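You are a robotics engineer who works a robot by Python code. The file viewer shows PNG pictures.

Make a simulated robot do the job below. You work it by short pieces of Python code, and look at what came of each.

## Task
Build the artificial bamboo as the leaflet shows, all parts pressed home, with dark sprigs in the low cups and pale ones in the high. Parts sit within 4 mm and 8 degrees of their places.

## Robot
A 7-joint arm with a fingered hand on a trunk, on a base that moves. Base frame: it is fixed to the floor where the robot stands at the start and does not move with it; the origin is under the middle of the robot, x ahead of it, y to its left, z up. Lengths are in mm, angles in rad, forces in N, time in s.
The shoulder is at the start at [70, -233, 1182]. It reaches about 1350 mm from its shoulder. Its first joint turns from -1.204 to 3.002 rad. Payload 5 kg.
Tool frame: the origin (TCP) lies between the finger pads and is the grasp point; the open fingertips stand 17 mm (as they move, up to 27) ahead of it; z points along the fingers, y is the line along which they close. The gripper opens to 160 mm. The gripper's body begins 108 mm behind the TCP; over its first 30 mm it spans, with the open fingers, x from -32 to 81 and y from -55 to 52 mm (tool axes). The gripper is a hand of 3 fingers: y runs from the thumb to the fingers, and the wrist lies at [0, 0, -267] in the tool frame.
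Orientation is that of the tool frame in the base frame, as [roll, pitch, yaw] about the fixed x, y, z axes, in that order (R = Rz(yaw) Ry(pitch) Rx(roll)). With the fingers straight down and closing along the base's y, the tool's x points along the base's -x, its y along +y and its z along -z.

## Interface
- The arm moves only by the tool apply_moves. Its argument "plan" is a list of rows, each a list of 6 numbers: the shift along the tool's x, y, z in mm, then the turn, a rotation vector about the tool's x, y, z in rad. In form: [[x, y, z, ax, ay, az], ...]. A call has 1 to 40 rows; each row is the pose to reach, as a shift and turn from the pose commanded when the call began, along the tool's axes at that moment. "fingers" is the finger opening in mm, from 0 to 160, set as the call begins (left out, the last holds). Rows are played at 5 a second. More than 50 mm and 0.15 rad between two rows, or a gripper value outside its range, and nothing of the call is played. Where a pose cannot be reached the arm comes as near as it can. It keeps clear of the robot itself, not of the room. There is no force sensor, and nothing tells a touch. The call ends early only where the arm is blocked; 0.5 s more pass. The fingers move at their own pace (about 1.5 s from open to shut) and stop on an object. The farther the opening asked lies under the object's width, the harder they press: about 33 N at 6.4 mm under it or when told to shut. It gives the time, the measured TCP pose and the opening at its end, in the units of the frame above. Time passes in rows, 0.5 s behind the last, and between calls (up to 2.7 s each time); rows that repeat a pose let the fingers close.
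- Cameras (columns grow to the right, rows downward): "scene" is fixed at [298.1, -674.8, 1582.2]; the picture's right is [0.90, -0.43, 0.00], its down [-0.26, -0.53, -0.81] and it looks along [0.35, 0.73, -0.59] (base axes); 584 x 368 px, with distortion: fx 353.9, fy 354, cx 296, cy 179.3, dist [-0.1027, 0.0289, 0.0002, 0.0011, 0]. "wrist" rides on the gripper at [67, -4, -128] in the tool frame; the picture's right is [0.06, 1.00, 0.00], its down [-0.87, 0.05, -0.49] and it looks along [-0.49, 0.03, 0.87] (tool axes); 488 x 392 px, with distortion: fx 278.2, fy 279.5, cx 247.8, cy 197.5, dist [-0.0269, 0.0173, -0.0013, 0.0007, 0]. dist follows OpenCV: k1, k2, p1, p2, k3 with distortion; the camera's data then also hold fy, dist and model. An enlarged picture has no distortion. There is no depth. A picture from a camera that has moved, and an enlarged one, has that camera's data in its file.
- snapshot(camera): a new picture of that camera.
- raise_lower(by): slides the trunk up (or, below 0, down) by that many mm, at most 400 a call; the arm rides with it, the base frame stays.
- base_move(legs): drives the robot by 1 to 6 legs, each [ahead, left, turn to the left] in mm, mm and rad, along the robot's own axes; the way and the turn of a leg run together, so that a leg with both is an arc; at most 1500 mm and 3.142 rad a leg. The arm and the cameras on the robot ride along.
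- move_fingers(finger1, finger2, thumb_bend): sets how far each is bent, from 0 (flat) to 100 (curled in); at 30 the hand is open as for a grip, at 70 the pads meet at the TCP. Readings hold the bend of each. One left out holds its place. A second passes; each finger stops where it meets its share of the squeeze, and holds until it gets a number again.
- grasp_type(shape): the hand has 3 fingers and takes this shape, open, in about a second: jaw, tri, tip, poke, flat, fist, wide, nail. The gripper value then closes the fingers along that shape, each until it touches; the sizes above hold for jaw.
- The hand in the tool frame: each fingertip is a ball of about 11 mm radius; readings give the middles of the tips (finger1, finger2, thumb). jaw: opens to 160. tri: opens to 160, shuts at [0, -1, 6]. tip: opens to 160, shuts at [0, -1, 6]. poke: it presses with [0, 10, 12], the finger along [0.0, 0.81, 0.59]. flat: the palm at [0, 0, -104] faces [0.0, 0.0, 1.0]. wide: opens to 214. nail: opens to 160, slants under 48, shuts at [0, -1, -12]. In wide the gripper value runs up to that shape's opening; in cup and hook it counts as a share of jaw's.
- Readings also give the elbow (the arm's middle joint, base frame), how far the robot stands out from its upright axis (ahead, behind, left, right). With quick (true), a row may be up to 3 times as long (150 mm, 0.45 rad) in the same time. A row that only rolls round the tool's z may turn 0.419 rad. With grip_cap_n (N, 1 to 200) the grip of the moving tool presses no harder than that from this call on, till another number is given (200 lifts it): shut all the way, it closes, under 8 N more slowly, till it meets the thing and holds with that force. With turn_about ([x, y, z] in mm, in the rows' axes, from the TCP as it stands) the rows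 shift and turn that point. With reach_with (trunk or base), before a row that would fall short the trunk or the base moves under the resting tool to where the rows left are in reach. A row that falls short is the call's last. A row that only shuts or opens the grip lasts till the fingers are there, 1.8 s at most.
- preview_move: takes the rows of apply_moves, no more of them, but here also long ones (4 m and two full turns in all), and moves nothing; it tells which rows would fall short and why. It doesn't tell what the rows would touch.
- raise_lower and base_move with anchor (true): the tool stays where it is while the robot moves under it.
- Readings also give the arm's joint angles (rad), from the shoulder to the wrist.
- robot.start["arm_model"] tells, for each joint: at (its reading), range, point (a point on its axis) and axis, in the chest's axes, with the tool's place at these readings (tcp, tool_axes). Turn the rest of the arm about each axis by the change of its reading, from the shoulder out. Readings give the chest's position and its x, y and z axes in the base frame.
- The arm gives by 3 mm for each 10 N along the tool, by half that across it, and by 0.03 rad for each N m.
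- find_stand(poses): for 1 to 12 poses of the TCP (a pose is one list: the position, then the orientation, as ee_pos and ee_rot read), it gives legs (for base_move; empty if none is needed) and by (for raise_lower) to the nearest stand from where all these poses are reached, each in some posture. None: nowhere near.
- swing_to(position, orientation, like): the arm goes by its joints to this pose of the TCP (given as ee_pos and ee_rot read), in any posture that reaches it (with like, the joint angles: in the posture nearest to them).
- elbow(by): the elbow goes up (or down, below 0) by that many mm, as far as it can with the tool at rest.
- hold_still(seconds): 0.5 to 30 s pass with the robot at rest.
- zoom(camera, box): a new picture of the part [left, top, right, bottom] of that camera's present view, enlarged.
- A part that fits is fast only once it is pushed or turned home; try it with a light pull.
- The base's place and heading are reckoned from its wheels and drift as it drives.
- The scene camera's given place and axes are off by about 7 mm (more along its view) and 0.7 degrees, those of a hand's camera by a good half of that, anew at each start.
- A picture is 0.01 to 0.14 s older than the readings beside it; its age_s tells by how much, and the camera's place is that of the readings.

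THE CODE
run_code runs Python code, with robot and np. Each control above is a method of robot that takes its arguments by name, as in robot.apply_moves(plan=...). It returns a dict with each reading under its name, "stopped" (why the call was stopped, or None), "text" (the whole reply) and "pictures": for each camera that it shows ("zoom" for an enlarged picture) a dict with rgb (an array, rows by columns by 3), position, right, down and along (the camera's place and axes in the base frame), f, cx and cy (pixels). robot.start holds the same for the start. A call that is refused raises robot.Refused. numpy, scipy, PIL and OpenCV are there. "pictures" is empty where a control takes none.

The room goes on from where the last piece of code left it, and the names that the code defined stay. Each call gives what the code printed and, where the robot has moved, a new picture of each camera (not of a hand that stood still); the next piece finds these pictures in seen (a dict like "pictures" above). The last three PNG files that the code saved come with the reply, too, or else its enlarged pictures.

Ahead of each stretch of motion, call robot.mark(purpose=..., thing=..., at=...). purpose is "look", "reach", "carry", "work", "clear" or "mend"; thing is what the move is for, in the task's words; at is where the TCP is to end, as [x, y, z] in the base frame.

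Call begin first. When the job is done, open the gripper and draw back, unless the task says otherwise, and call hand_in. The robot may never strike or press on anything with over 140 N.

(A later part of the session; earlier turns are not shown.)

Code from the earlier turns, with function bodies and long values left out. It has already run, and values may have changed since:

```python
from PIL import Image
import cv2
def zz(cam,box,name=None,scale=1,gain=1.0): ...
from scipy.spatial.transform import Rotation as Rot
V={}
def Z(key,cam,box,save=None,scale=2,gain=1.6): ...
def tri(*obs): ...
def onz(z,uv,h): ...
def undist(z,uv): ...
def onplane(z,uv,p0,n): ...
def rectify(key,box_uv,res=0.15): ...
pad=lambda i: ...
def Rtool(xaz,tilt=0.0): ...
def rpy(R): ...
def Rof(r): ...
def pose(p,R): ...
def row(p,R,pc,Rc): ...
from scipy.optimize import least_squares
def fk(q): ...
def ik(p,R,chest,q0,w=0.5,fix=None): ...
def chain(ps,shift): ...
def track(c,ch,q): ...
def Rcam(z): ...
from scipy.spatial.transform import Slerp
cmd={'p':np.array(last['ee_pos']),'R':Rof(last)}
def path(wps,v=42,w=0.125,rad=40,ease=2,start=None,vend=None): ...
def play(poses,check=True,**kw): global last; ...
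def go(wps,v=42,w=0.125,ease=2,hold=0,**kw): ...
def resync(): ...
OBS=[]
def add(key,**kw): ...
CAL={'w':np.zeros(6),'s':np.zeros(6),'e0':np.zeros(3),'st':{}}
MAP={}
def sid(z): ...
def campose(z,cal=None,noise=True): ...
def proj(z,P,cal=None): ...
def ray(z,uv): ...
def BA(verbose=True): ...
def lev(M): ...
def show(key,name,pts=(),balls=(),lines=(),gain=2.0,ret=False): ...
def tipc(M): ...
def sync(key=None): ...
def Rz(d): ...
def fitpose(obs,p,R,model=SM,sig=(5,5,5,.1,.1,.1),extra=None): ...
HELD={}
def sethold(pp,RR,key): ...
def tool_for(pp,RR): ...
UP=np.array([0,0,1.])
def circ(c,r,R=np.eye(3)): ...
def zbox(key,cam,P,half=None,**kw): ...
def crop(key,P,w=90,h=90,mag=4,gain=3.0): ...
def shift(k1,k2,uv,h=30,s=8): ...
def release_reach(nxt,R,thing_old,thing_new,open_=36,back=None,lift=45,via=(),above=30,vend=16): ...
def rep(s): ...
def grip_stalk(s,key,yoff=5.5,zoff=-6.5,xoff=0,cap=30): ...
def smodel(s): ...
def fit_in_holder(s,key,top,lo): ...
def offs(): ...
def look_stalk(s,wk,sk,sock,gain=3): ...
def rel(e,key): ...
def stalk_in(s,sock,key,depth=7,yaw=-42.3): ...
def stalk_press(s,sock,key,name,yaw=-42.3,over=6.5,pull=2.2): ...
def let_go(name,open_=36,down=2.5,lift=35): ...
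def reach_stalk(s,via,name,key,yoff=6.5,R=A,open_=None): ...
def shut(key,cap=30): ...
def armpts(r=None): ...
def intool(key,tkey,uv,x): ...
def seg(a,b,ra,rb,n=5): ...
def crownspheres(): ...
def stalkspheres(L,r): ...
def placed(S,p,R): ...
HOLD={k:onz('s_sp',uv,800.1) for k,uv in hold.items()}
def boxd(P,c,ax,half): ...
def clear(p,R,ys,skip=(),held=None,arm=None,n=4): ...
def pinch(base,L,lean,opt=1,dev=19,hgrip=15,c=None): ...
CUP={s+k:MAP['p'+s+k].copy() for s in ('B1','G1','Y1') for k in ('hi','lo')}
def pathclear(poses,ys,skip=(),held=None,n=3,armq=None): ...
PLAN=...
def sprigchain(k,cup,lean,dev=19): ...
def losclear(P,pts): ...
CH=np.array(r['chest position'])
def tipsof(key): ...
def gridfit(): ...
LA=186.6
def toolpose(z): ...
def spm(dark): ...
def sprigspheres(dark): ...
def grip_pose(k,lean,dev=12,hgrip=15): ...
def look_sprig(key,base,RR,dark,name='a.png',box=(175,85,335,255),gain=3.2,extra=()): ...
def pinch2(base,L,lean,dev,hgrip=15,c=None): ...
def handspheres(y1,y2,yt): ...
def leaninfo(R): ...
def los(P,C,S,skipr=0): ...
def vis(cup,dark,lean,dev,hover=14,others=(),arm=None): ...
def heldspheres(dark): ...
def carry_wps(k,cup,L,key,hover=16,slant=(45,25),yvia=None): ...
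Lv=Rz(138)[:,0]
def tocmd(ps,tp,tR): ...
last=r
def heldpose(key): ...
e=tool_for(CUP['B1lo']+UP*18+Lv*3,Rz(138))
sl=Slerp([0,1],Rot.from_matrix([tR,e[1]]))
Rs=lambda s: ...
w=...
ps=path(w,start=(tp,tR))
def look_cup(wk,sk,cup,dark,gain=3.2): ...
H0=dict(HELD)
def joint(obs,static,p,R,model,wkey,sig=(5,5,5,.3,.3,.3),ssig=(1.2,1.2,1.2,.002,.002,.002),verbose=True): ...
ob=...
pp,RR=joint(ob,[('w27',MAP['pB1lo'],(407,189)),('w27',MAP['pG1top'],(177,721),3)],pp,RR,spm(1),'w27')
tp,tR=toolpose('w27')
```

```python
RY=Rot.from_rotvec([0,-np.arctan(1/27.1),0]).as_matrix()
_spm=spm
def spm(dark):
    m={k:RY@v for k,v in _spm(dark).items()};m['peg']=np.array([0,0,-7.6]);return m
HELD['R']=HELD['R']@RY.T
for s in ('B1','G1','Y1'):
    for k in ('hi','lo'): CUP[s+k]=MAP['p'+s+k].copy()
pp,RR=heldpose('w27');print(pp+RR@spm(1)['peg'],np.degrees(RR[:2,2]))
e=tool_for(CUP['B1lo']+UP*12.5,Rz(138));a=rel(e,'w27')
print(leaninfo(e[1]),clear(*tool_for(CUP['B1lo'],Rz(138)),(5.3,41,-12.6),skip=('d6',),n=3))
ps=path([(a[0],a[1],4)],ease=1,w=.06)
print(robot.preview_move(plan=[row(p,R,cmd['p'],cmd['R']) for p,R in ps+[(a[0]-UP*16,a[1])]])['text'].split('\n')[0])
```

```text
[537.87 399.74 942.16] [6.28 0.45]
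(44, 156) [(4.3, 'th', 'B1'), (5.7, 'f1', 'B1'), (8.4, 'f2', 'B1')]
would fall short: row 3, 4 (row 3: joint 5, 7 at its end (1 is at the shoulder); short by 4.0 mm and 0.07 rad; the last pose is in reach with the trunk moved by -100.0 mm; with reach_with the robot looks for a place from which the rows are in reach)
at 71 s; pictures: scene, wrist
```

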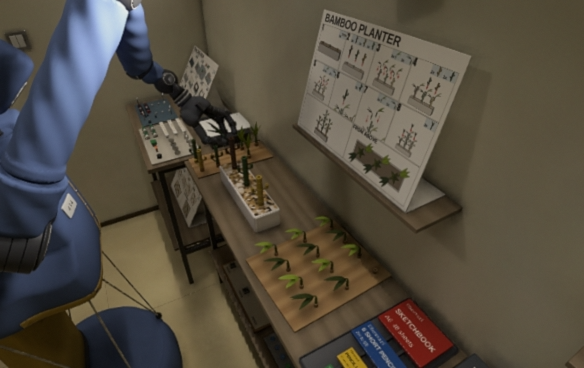

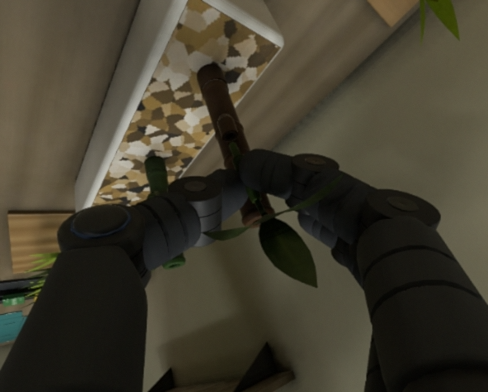

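```python
def sprigchain2(k,cup,lean,creep=8):
    L=138 if k[0]=='d' else 318;a=pinch2(HOLD[k],LA,lean,-4);b=pinch2(CUP[cup],L,lean+creep,18)
    mid=Slerp([0,1],Rot.from_matrix([a[1],b[1]]))(.5).as_matrix()
    return [(np.array([520,100,1050.]),mid),(a[0]+[-80,0,100],a[1]),a,(np.array([560,a[0][1],950]),a[1]),(np.array([500,30,b[0][2]+40]),mid),(b[0]+UP*40,b[1]),b]
for dz in (-100,-150,-200):
    print(dz,robot.preview_move(plan=[row(p-UP*dz,R,cmd['p'],cmd['R']) for p,R in ps+[(a[0]-UP*16,a[1])]])['text'].split('\n')[0][:80],ik(*tool_for(CUP['B1lo'],Rz(138)),CH+UP*dz,np.array(last['joint angles']),w=1)[:2])
    for k,cup,lean in PLAN[1:]:
        c=sprigchain2(k,cup,lean);t=robot.preview_move(plan=[row(p-UP*dz,R,cmd['p'],cmd['R']) for p,R in c])['text'].split('\n')[0]
        q,e_,pts=ik(*c[-1],CH+UP*dz,np.array([2.4,.2,-2.05,1.9,-1.2,.5,2.7 if k[0]=='d' else -.6]),w=2)
        if dz==-150 or not t.startswith('every'): print('  ',k,cup,t[:100],q,pts[3].round(),round(losclear(CUP[cup],pts)),[x for x in clear(*c[-1],(6,41,-12),arm=pts,n=60) if x[2] in('wall','leaflet','shelf')][:1])
```

```text
-100 every row is in reach (array([ 2.63, -0.12, -1.97,  2.  , -1.29,  0.27,  2.99]), np.float64(0.00028907173433469983))
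-150 every row is in reach (array([ 2.68, -0.09, -1.96,  1.96, -1.31,  0.33,  2.91]), np.float64(0.0008642958133460622))
   d5 G1lo every row is in reach [ 2.64  0.04 -2.02  2.02 -1.38  0.4   2.8 ] [ 251.   46. 1399.] 230 [(178.8, 'f2', 'wall')]
   d4 Y1lo every row is in reach [ 2.66  0.23 -2.1   2.16 -1.37  0.31  2.75] [ 242.  -61. 1395.] 224 [(155.0, 'f2', 'shelf')]
   p6 B1hi every row is in reach [ 2.23  0.28 -1.91  1.44 -1.16  1.34 -0.63] [ 410.  -89. 1238.] -29 [(29.9, 'palm', 'wall')]
   p5 G1hi every row is in reach [ 2.32  0.39 -2.1   1.53 -1.16  1.37 -0.79] [ 367. -152. 1263.] 15 [(3.5, 'arm', 'leaflet')]
   p4 Y1hi every row is in reach [ 2.45  0.56 -2.11  1.71 -1.25  1.01 -0.91] [ 296. -237. 1281.] 66 [(8.7, 'palm', 'shelf')]
   d3 G2lo every row is in reach [ 2.74  0.05 -2.02  1.93 -1.43  0.47  2.67] [ 201.   41. 1425.] 234 [(180.7, 'f2', 'wall')]
   d2 Y2lo every row is in reach [ 2.74  0.24 -2.09  2.06 -1.42  0.41  2.6 ] [ 198.  -69. 1416.] 229 [(109.5, 'f2', 'shelf')]
   p3 G2hi every row is in reach [ 2.48  0.31 -2.28  1.45 -0.96  1.61 -0.7 ] [ 320. -112. 1327.] 62 [(1.1, 'palm', 'leaflet')]
   p2 Y2hi every row is in reach [ 2.58  0.44 -2.27  1.57 -1.29  1.26 -1.05] [ 265. -181. 1340.] 112 [(-1.0, 'cam', 'shelf')]
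   d1 G3lo every row is in reach [ 2.82  0.04 -2.05  1.8  -1.47  0.58  2.49] [ 162.   42. 1441.] 236 [(179.0, 'f2', 'shelf')]
   p1 G3hi every row is in reach [ 2.59  0.25 -2.38  1.37 -0.8   1.74 -0.59] [ 280.  -83. 1366.] 86 [(2.0, 'palm', 'leaflet')]
-200 every row is in reach (array([ 2.73, -0.07, -1.95,  1.91, -1.33,  0.39,  2.82]), np.float64(0.0015356692290094773))
   d4 Y1lo would fall short: row 2 (row 2: joint 1, 5 at its end (1 is at the shoulder); short by 7.0 mm and 0. [ 2.71  0.24 -2.09  2.1  -1.4   0.37  2.66] [ 214.  -68. 1359.] 224 [(155.0, 'f2', 'shelf')]
   d1 G3lo would fall short: row 5 (row 5: joint 1, 5 at its end (1 is at the shoulder); short by 7.0 mm and 0. [ 2.88  0.02 -2.1   1.71 -1.47  0.65  2.38] [ 128.   56. 1402.] 236 [(179.0, 'f2', 'shelf')]
at 71 s; pictures: scene, wrist
```

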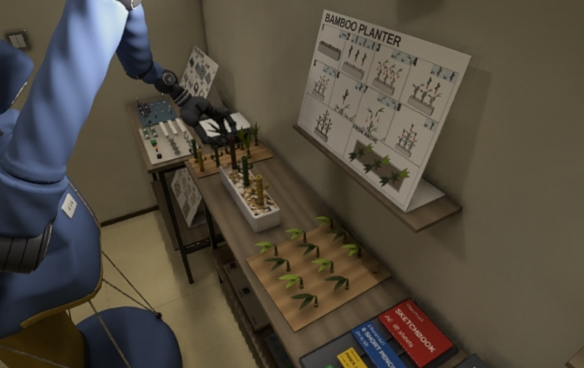

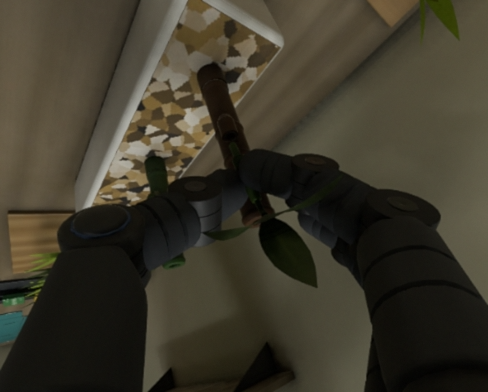

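```python
r=robot.raise_lower(by=-130,anchor=True);last=r;CH=np.array(r['chest position']);print(r['t'],r['ee_pos'],np.array(r['ee_pos'])-cmd['p'],r['joint angles'],r['fingertips'],r['chest axes'])
HELD_T=dict(HELD)
def look_cup(wk,sk,cup,dark,gain=3.2,box=(150,90,350,300)):
    Z(wk,'wrist',list(box));zbox(sk,'scene',CUP[cup]+UP*20);pp,RR=heldpose(wk);m=spm(dark)
    for k in (wk,sk): print(k,{n:proj(k,pp+RR@v).round().astype(int).tolist() for n,v in m.items()},'cup',proj(k,CUP[cup]).round())
    show(wk,'a.png',pts=[pp+RR@v for v in m.values()]+[CUP[cup]],gain=gain)
    show(sk,'b.png',pts=[pp+RR@m[n] for n in ('peg','l','r','m')]+[CUP[cup]],gain=3)
    return pp,RR
pp,RR=look_cup('w28','s28','B1lo',1)
```

```text
74.1 [539.1, 398.0, 972.2] [-0.07  1.9   3.19] [2.677, -0.08, -1.96, 1.916, -1.293, 0.422, 2.815] [[14.9, 5.3, 0.1], [-14.6, 40.6, 7.0], [-0.4, -12.6, 3.8]] [[1.0, -0.0023, -0.0031], [0.0023, 1.0, 0.0008], [0.0031, -0.0008, 1.0]]
w28 {'h': [443, 251], 't': [516, 413], 'b': [543, 463], 'l': [837, 309], 'r': [314, 532], 'm': [740, 738], 'peg': [425, 209]} cup [410. 179.]
s28 {'h': [578, 379], 't': [577, 296], 'b': [551, 259], 'l': [403, 155], 'r': [339, 207], 'm': [349, 104], 'peg': [579, 401]} cup [599. 434.]
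at 74 s; pictures: scene, wrist, a.png, b.png
```

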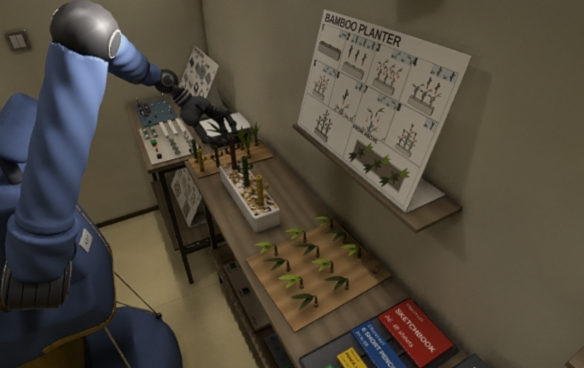

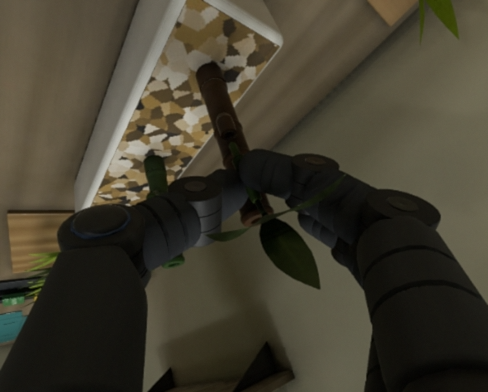

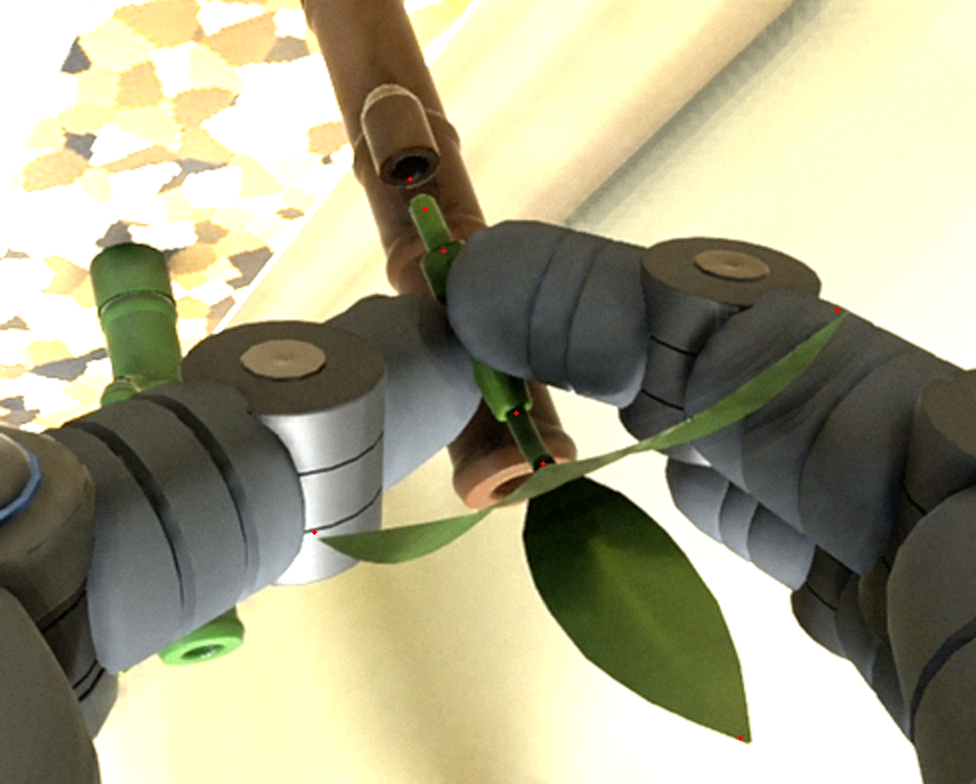

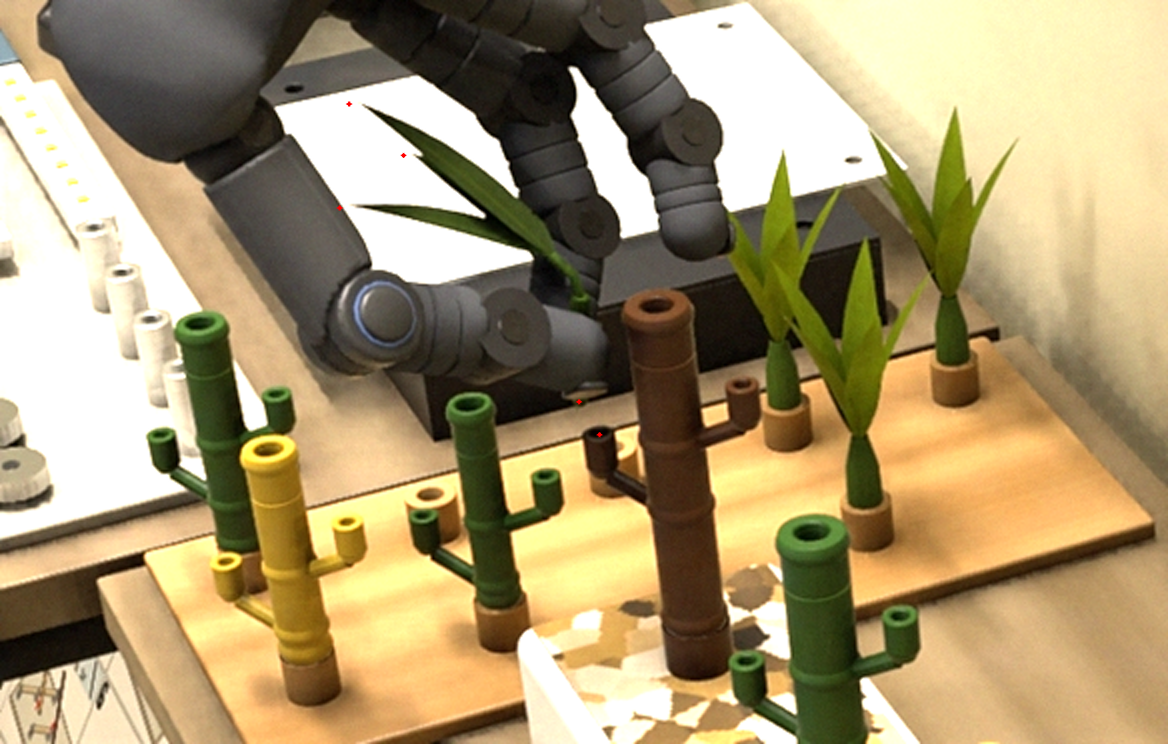

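```python
SS=(2,2,2,.006,.006,.006)
ob=[('w28','r',(316,536),2.5),('w28','l',(847,312),2.5),('w28','m',(750,742),4),('w28','t',(517,413),2),('w28','h',(442,254),3),('w28','peg',(424,206),2),('s28','m',(364,104)),('s28','l',(416,155)),('s28','r',(354,206)),('s28','peg',(579,401),2)]
pp,RR=joint(ob,[('w28',CUP['B1lo'],(409,167),1),('w28',MAP['pG1top'],(202,650),3)],pp,RR,spm(1),'w28',ssig=SS)
print('peg',pp+RR@spm(1)['peg']-CUP['B1lo'])
e=tool_for(CUP['B1lo']+UP*12,Rz(138));a=rel(e,'w28')
go([(a[0],a[1],4)],ease=1,w=.06)
def carry_cal(old,new): CAL['st'][sid(V[new])]=CAL['st'].get(sid(V[old]),np.zeros(6)).copy()
def look_cup(wk,sk,cup,dark,gain=3.2,box=(150,90,350,300),prev=None):
    Z(wk,'wrist',list(box));zbox(sk,'scene',CUP[cup]+UP*20)
    if prev: carry_cal(prev,wk)
    pp,RR=heldpose(wk);m=spm(dark)
    for k in (wk,sk): print(k,{n:proj(k,pp+RR@v).round().astype(int).tolist() for n,v in m.items()},'cup',proj(k,CUP[cup]).round())
    show(wk,'a.png',pts=[pp+RR@v for v in m.values()]+[CUP[cup]],gain=gain)
    show(sk,'b.png',pts=[pp+RR@m[n] for n in ('l','r','m')]+[CUP[cup]],gain=3)
    return pp,RR
pp,RR=look_cup('w29','s29','B1lo',1,prev='w28')
```

```text
fit [539.14 400.18 950.19] tilt [6.95 0.46] yaw 138.3 sd [0.23 0.25 0.21] cam [ 3.63 -1.79  0.17] [-0.2   0.52 -0.29] res [1.2, 0.1, -0.8, -0.1, 0.2, 0.6, -0.6, -0.4, 0.2, -1.6, -0.2, 0.5, -1.2, -1.1, -0.2, -0.1, -2.1, -0.0, 3.9, 1.6, -0.1, -0.1, -0.1, 0.8]
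peg [-2.01  1.98  9.86]
t 75.6 n 4 ee [537.7, 394.3, 964.0] err [-0.   0.4  0.2] [-0.15  0.03  0.1 ] gap 7.7 tips [[14.9, 5.3, 0.1], [-14.6, 40.6, 7.0], [-0.4, -12.6, 3.8]] q [ 2.69 -0.1  -1.96  1.99 -1.3   0.31  2.93] stop None
w29 {'h': [443, 249], 't': [516, 412], 'b': [543, 463], 'l': [845, 312], 'r': [319, 536], 'm': [751, 745], 'peg': [424, 207]} cup [417. 172.]
s29 {'h': [600, 402], 't': [590, 322], 'b': [560, 287], 'l': [411, 191], 'r': [346, 254], 'm': [348, 148], 'peg': [603, 424]} cup [599. 434.]
at 76 s; pictures: scene, wrist, a.png, b.png
```

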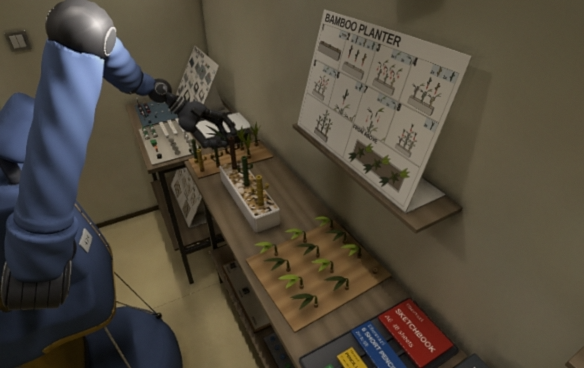

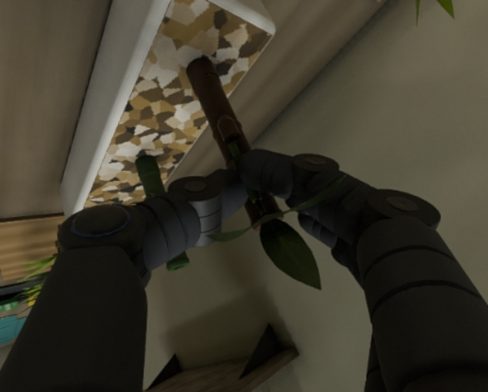

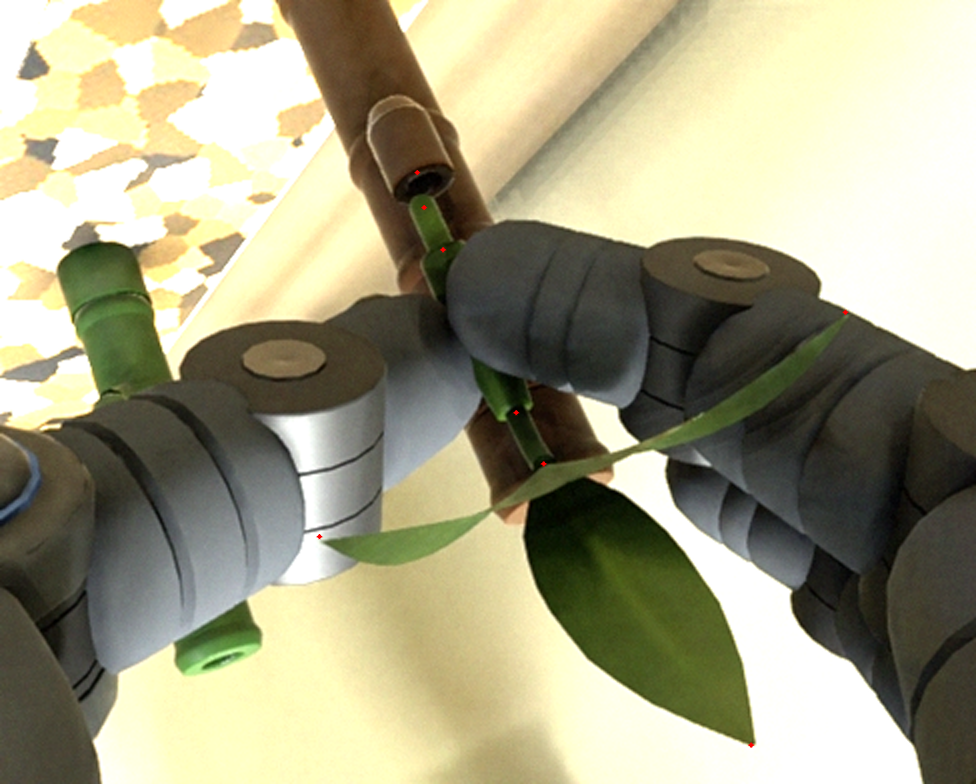

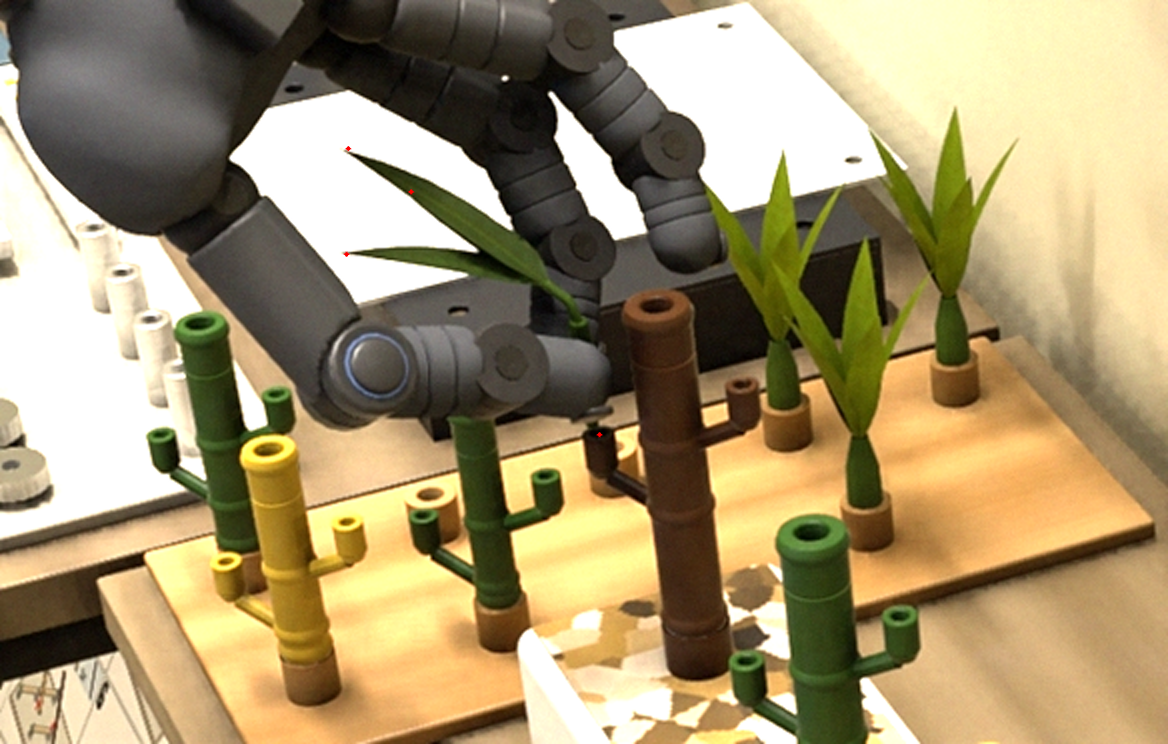

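```python
im=crop('s29',CUP['B1lo']+UP*18,w=110,h=110,mag=7,gain=4)
Z('w29b','wrist',[200,110,282,176]);im2=np.clip(cv2.resize(V['w29b']['rgb'],None,fx=2,fy=2,interpolation=cv2.INTER_CUBIC)*4.5,0,255).astype(np.uint8)
Image.fromarray(im).save('a.png');Image.fromarray(im2).save('b.png')
pw={'peg':((424,206),(592,424)),'t':((517,413),(579,321)),'l':((846,315),(412,193)),'r':((319,539),(346,254)),'m':((753,746),(345,150))}
S=sid(V['w29']);d0=CAL['st'][S].copy()
def f(x):
    CAL['st'][S]=x;e=[x/np.array(SS),(proj('w29',CUP['B1lo'])-(423,184))/1,(proj('w29',MAP['pG1top'])-(219,659))/3]
    for n,(a_,b_) in pw.items(): e.append(tri(('w29',a_),('s29',b_))[1][:1]/.15)
    return np.concatenate(e)
s=least_squares(f,d0,x_scale=SS);f(s.x);print(s.x[:3],np.degrees(s.x[3:]),s.fun.round(1))
T={n:tri(('w29',a_),('s29',b_))[0] for n,(a_,b_) in pw.items()}
for n in T: print(n,T[n]-CUP['B1lo'],Rz(-138)@(T[n]-T['t']),spm(1)[n]-spm(1)['t'])
```

```text
[ 2.53 -0.69 -0.2 ] [-0.24  0.88 -0.24] [ 1.3 -0.3 -0.1 -0.7  2.6 -0.7 -0.6 -0.4  0.4  0.6  0.6  0.   0.4  2.4  1.1]
peg [-1.68 -0.16  4.16] [ -0.04   0.33 -34.69] [ -0.     0.   -34.72]
t [-1.49  0.12 38.85] [0. 0. 0.] [0. 0. 0.]
l [-33.12  56.39  61.17] [ 61.15 -20.66  22.32] [ 64.28 -20.1   23.39]
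r [-60.52  26.07  61.74] [61.23 20.21 22.89] [64.28 20.1  23.39]
m [-52.23  46.01  84.61] [68.41 -0.15 45.75] [70.43  0.   46.53]
at 76 s; pictures: a.png, b.png
```

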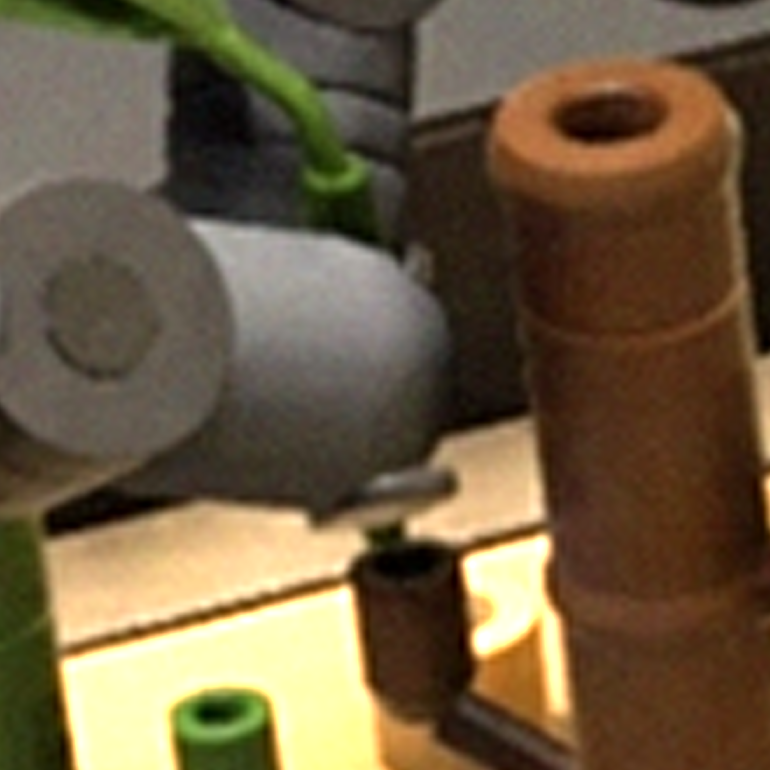

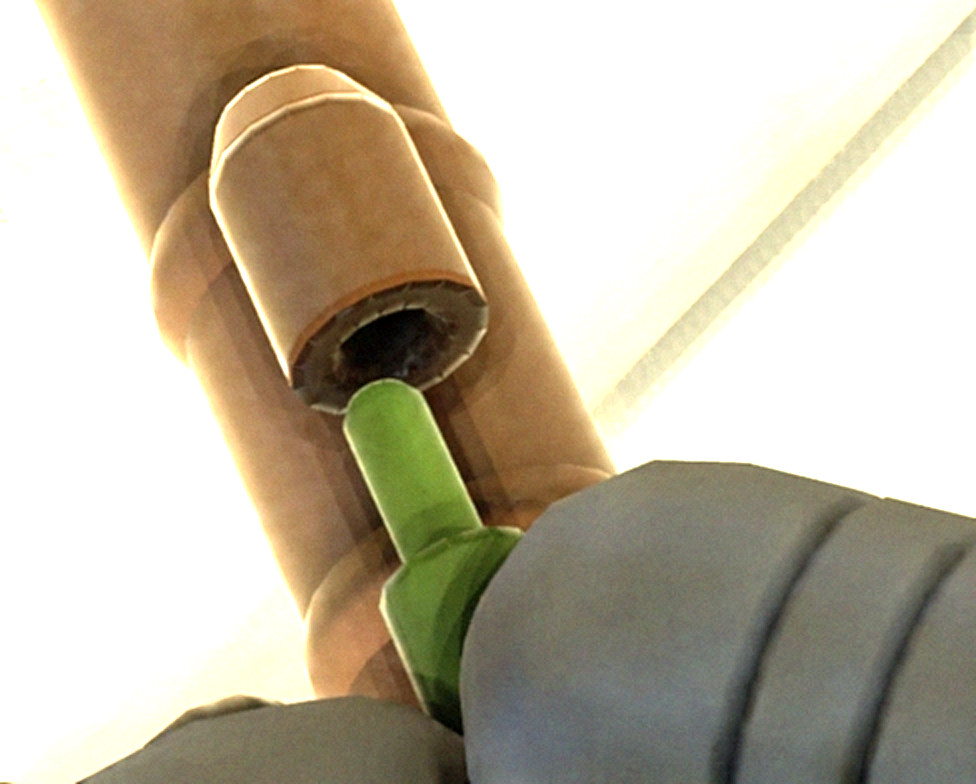

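```python
c=cmd['p'].copy();R=cmd['R'];d=np.array([1.6,.1,0])
play([(c+d-UP*.8,R),(c+d-UP*2,R),(c+d-UP*5,R),(c+d-UP*9,R)])
def close_look(wk,sk,cup,name='a.png',gain=4.0,box=(200,110,282,176)):
    Z(wk,'wrist',list(box));zbox(sk,'scene',CUP[cup]+UP*20)
    a=crop(sk,CUP[cup]+UP*18,w=80,h=112,mag=7,gain=4);b=np.clip(cv2.resize(V[wk]['rgb'],None,fx=2,fy=2,interpolation=cv2.INTER_CUBIC)*float(gain),0,255).astype(np.uint8)
    Image.fromarray(np.hstack([b,a])).save(name)
close_look('w30b','s30','B1lo');Z('w30','wrist',[150,90,350,300])
print('tips moved',shift('w29','w30',(740,720),20,25),shift('w29','w30',(517,413),14,12))
```

```text
t 76.9 n 4 ee [538.8, 393.9, 956.7] err [-0.5 -0.1  1.9] [-0.17 -0.08  0.22] gap 7.7 tips [[14.9, 5.3, 0.1], [-14.6, 40.6, 7.0], [-0.4, -12.6, 3.8]] q [ 2.68 -0.1  -1.96  1.99 -1.3   0.3   2.94] stop None
tips moved (array([0.17, 0.3 ]), 1.0) (array([ 0.03, -0.07]), 0.97)
at 77 s; pictures: scene, wrist, a.png
```

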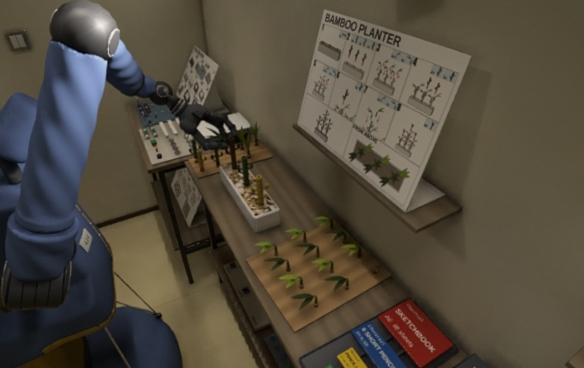

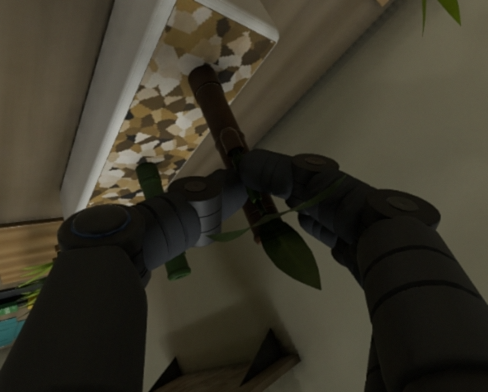

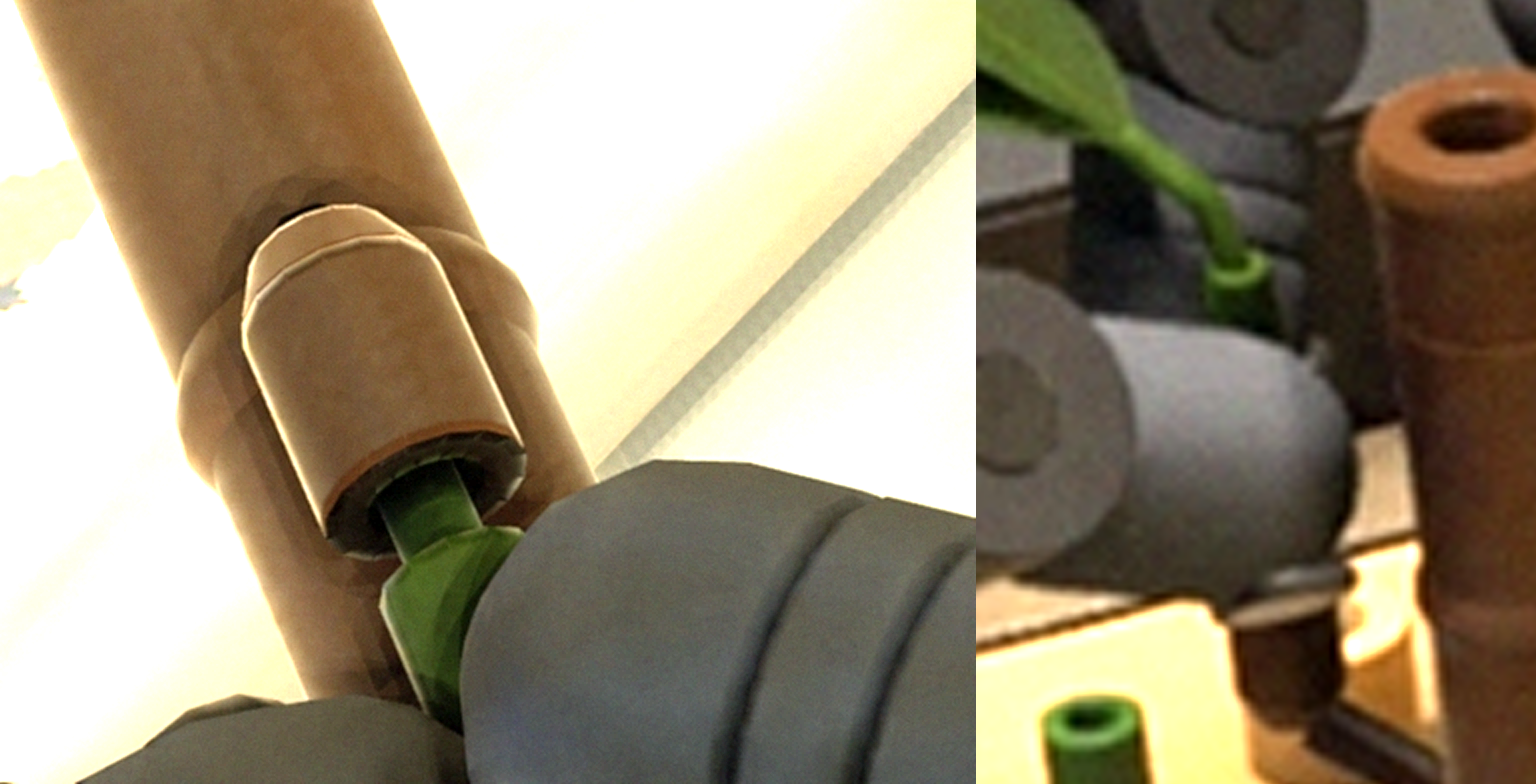

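```python
c=cmd['p'].copy()
robot.mark(purpose='work',thing='dark sprig',at=list(c-UP*3.5))
play([(c-UP*3,R),(c-UP*5.5,R),(c-UP*7,R)])
close_look('w31b','s31','B1lo');Z('w31','wrist',[150,90,350,300])
print('tips moved',shift('w30','w31',(740,720),20,25),shift('w30','w31',(517,413),14,12))
```

```text
t 77.8 n 3 ee [538.6, 395.8, 951.4] err [-0.7  1.8  3.6] [-0.09 -0.31  0.27] gap 7.6 tips [[14.9, 5.3, 0.1], [-14.6, 40.6, 7.0], [-0.2, -11.3, 4.3]] q [ 2.67 -0.11 -1.96  2.   -1.3   0.29  2.96] stop None
tips moved (array([ 0.53, -2.44]), 1.0) (array([2.77, 3.56]), 0.93)
at 78 s; pictures: scene, wrist, a.png
```

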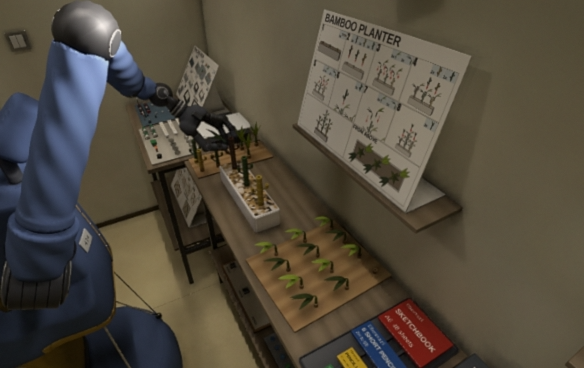

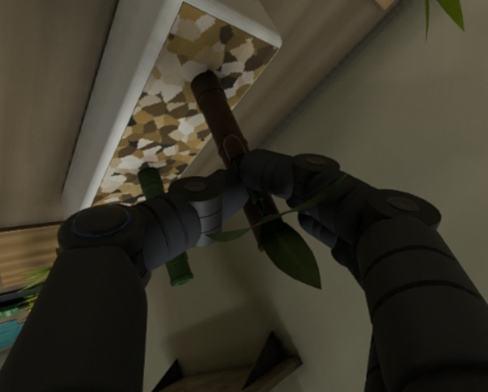

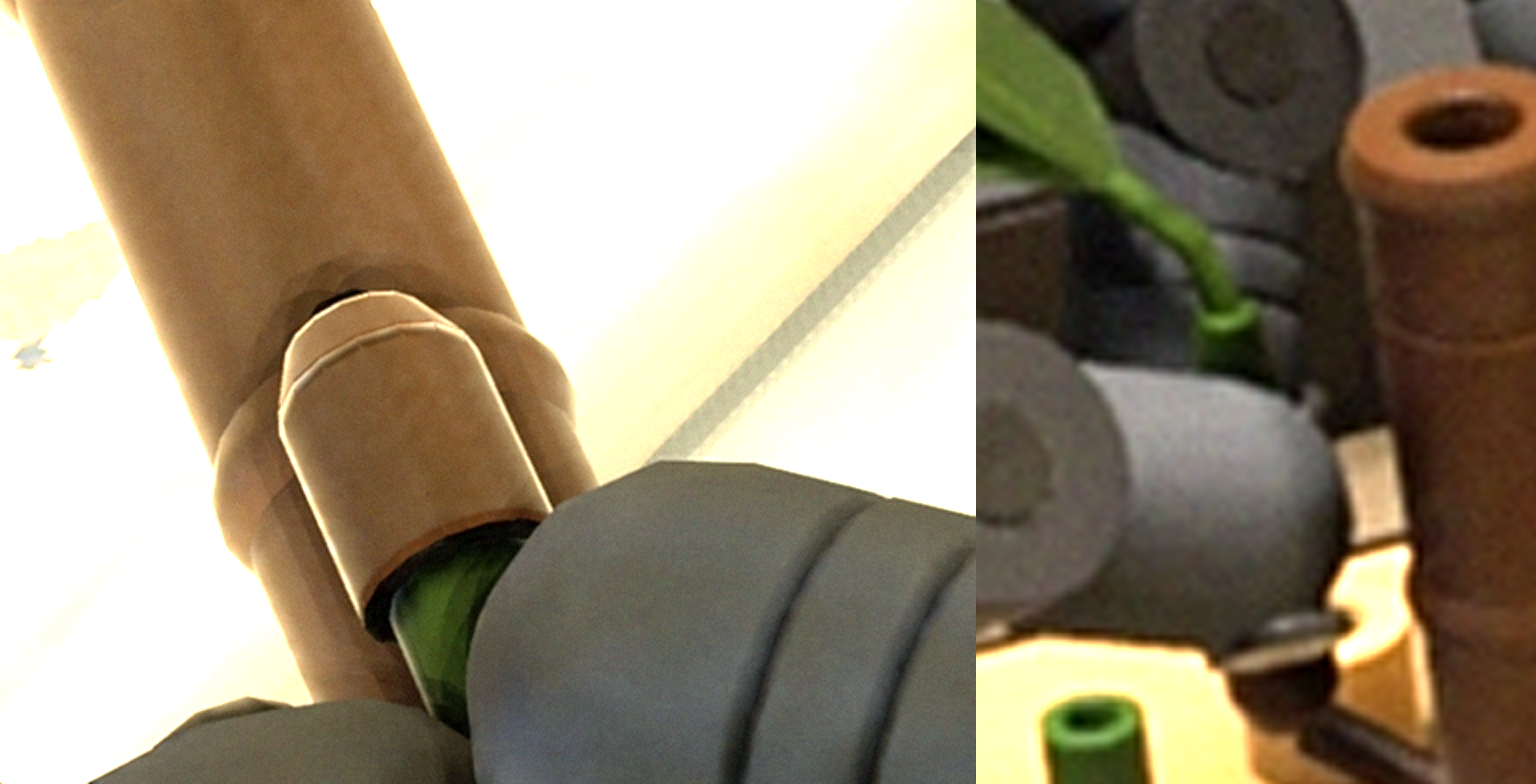

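```python
c=cmd['p'].copy()
play([(c+UP*2.8,R),(c+UP*5,R)])
close_look('w32b','s32','B1lo');Z('w32','wrist',[150,90,350,300])
ut=proj('s31',MAP['pB1top']);ul=proj('s31',CUP['B1lo']+Rz(138)@np.array([45,12,44]))
print('stalk',shift('s30','s31',ut,18),shift('s31','s32',ut,18),'leaves',shift('s31','s32',ul,22),'cup in wrist',shift('w31b','w32b',(400,420),50,40),'in hand',shift('w31','w32',(517,413),14,12))
print('green',shift('s30','s32',proj('s31',MAP['pG1top']),18))
```

```text
t 78.5 n 2 ee [539.8, 395.9, 952.3] err [ 0.5  1.9 -0.5] [-0.18 -0.04  0.19] gap 7.6 tips [[14.9, 5.3, 0.1], [-14.6, 40.6, 7.0], [-0.2, -11.3, 4.3]] q [ 2.68 -0.11 -1.96  1.99 -1.31  0.3   2.95] stop None
stalk (array([-4.51, -0.22]), 0.8) (array([ 4.29, -5.3 ]), 0.94) leaves (array([ 6.49, -7.76]), 0.94) cup in wrist (array([-6.38, -7.23]), 0.96) in hand (array([-0.59, -1.65]), 0.93)
green (array([-0.02, -0.01]), 1.0)
at 78 s; pictures: scene, wrist, a.png
```

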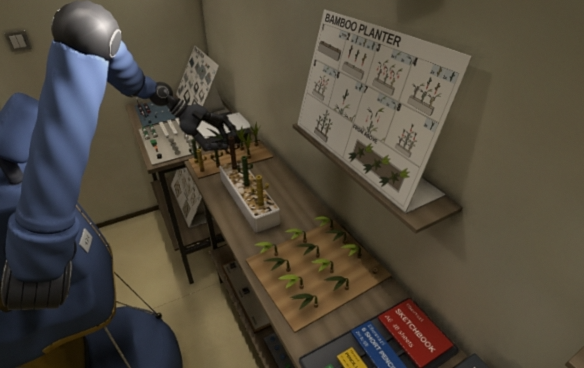

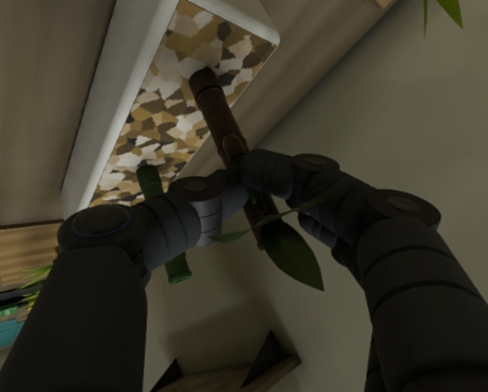

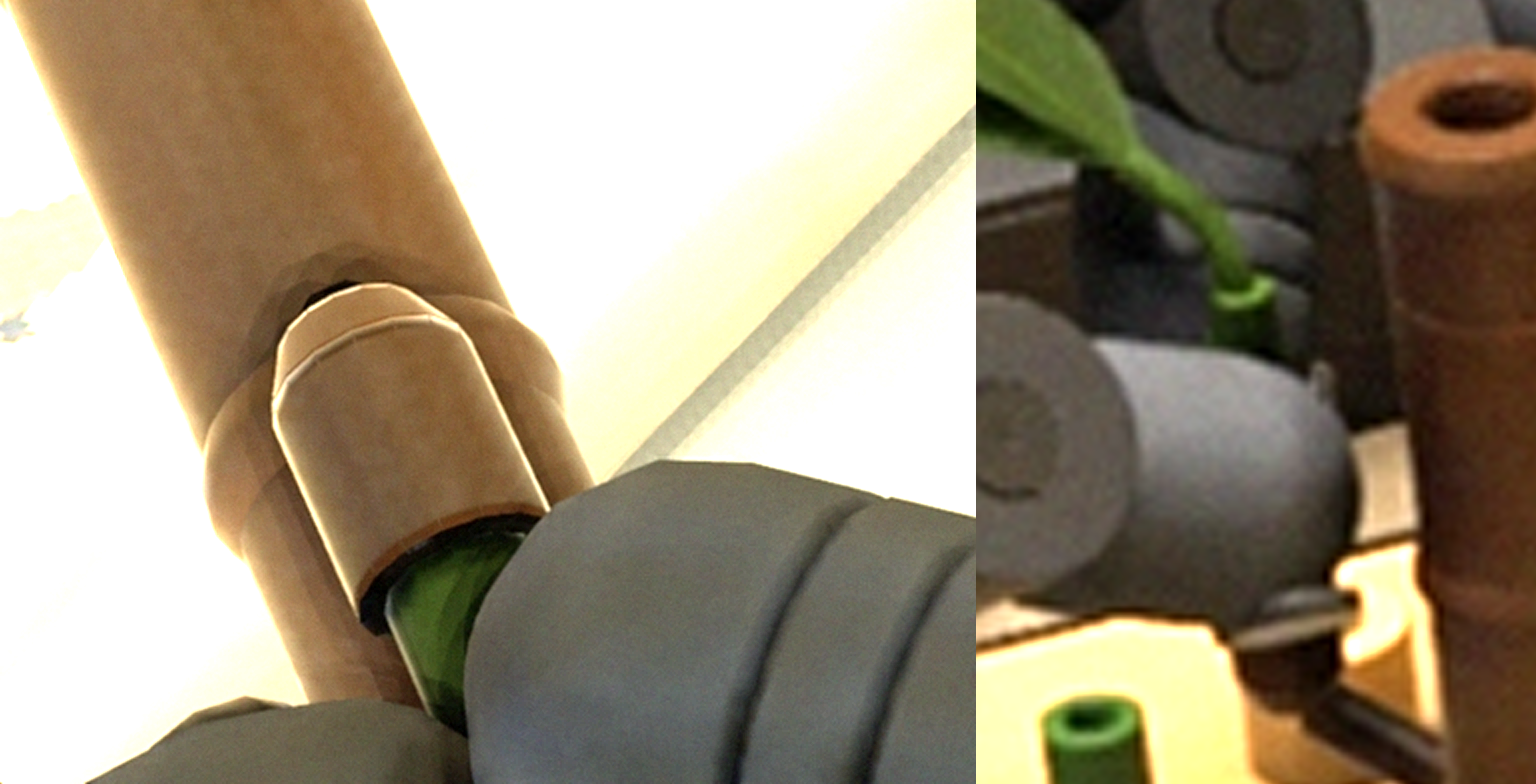

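```python
for k in ('s31','s32'):
    print(k,[ (h,shift('s30',k,proj('s30',MAP['sB']+UP*h),16)) for h in (0,20,45,85,108)])
Image.fromarray(np.hstack([crop(k,MAP['sB']+UP*50,w=80,h=210,mag=4,gain=4.5) for k in ('s30','s31','s32')])).save('a.png')
print(onz('s32',proj('s30',MAP['pB1top'])+[-.2,-5.5],MAP['pB1top'][2])-MAP['pB1top'])
```

```text
s31 [(0, (array([ 0.14, -0.02]), 0.98)), (20, (array([0.09, 5.78]), 0.99)), (45, (array([-1.76, -0.4 ]), 0.99)), (85, (array([-4.08, -0.92]), 0.91)), (108, (array([-4.17, -0.44]), 0.87))]
s32 [(0, (array([-0.22, -1.33]), 0.91)), (20, (array([0.02, 2.39]), 0.99)), (45, (array([-0.09, -3.71]), 0.98)), (85, (array([-0.35, -5.11]), 0.93)), (108, (array([ 0.25, -5.71]), 0.9))]
[0.93 3.17 0.  ]
at 78 s; pictures: a.png
```

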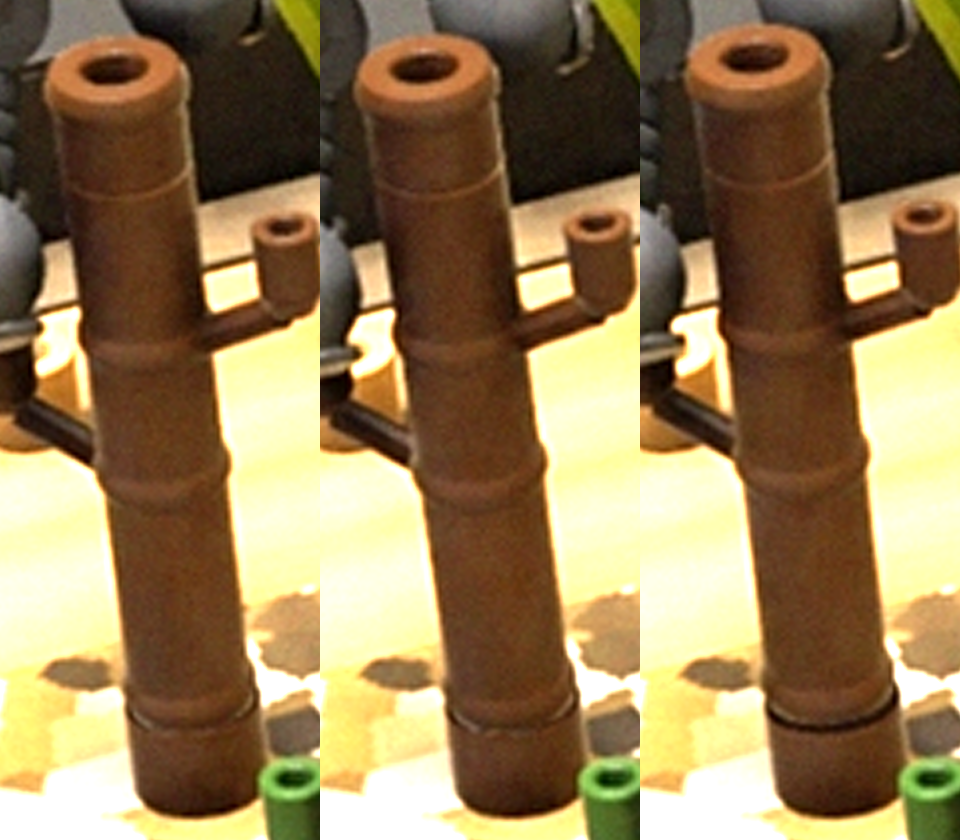

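```python
c=cmd['p'].copy()
robot.mark(purpose='clear',thing='dark sprig',at=list(c+UP*50))
play([(c+[-.3,-1.0,-1.8],R)])
zbox('s33','scene',CUP['B1lo']+UP*20);print([(h,shift('s30','s33',proj('s30',MAP['sB']+UP*h),16)) for h in (0,45,108)])
Z('w33','wrist',[150,90,350,300])
r=robot.move_fingers(finger1=66,thumb_bend=66);last=r;print(r['fingertips'])
zbox('s34','scene',CUP['B1lo']+UP*20,save='b.png',gain=3);print([(h,shift('s30','s34',proj('s30',MAP['sB']+UP*h),16)) for h in (0,45,108)])
Z('w34','wrist',[150,90,350,300],'a.png',2,3.2)
```

```text
t 78.9 n 1 ee [539.0, 394.6, 952.9] err [-0.   1.6  1.9] [-0.18 -0.04  0.19] gap 7.6 tips [[14.9, 5.3, 0.1], [-14.6, 40.6, 7.0], [-0.2, -11.3, 4.3]] q [ 2.67 -0.1  -1.96  2.   -1.31  0.3   2.95] stop None
[(0, (array([-0.04,  0.15]), 0.98)), (45, (array([0.16, 0.07]), 0.99)), (108, (array([0.4 , 0.84]), 0.89))]
[[15.4, 19.1, 6.3], [-14.6, 40.6, 7.0], [-0.1, -20.0, 4.4]]
[(0, (array([-0.41, -0.21]), 0.9)), (45, (array([-9.68, -4.98]), 0.95)), (108, None)]
at 80 s; pictures: scene, wrist, b.png, a.png
```

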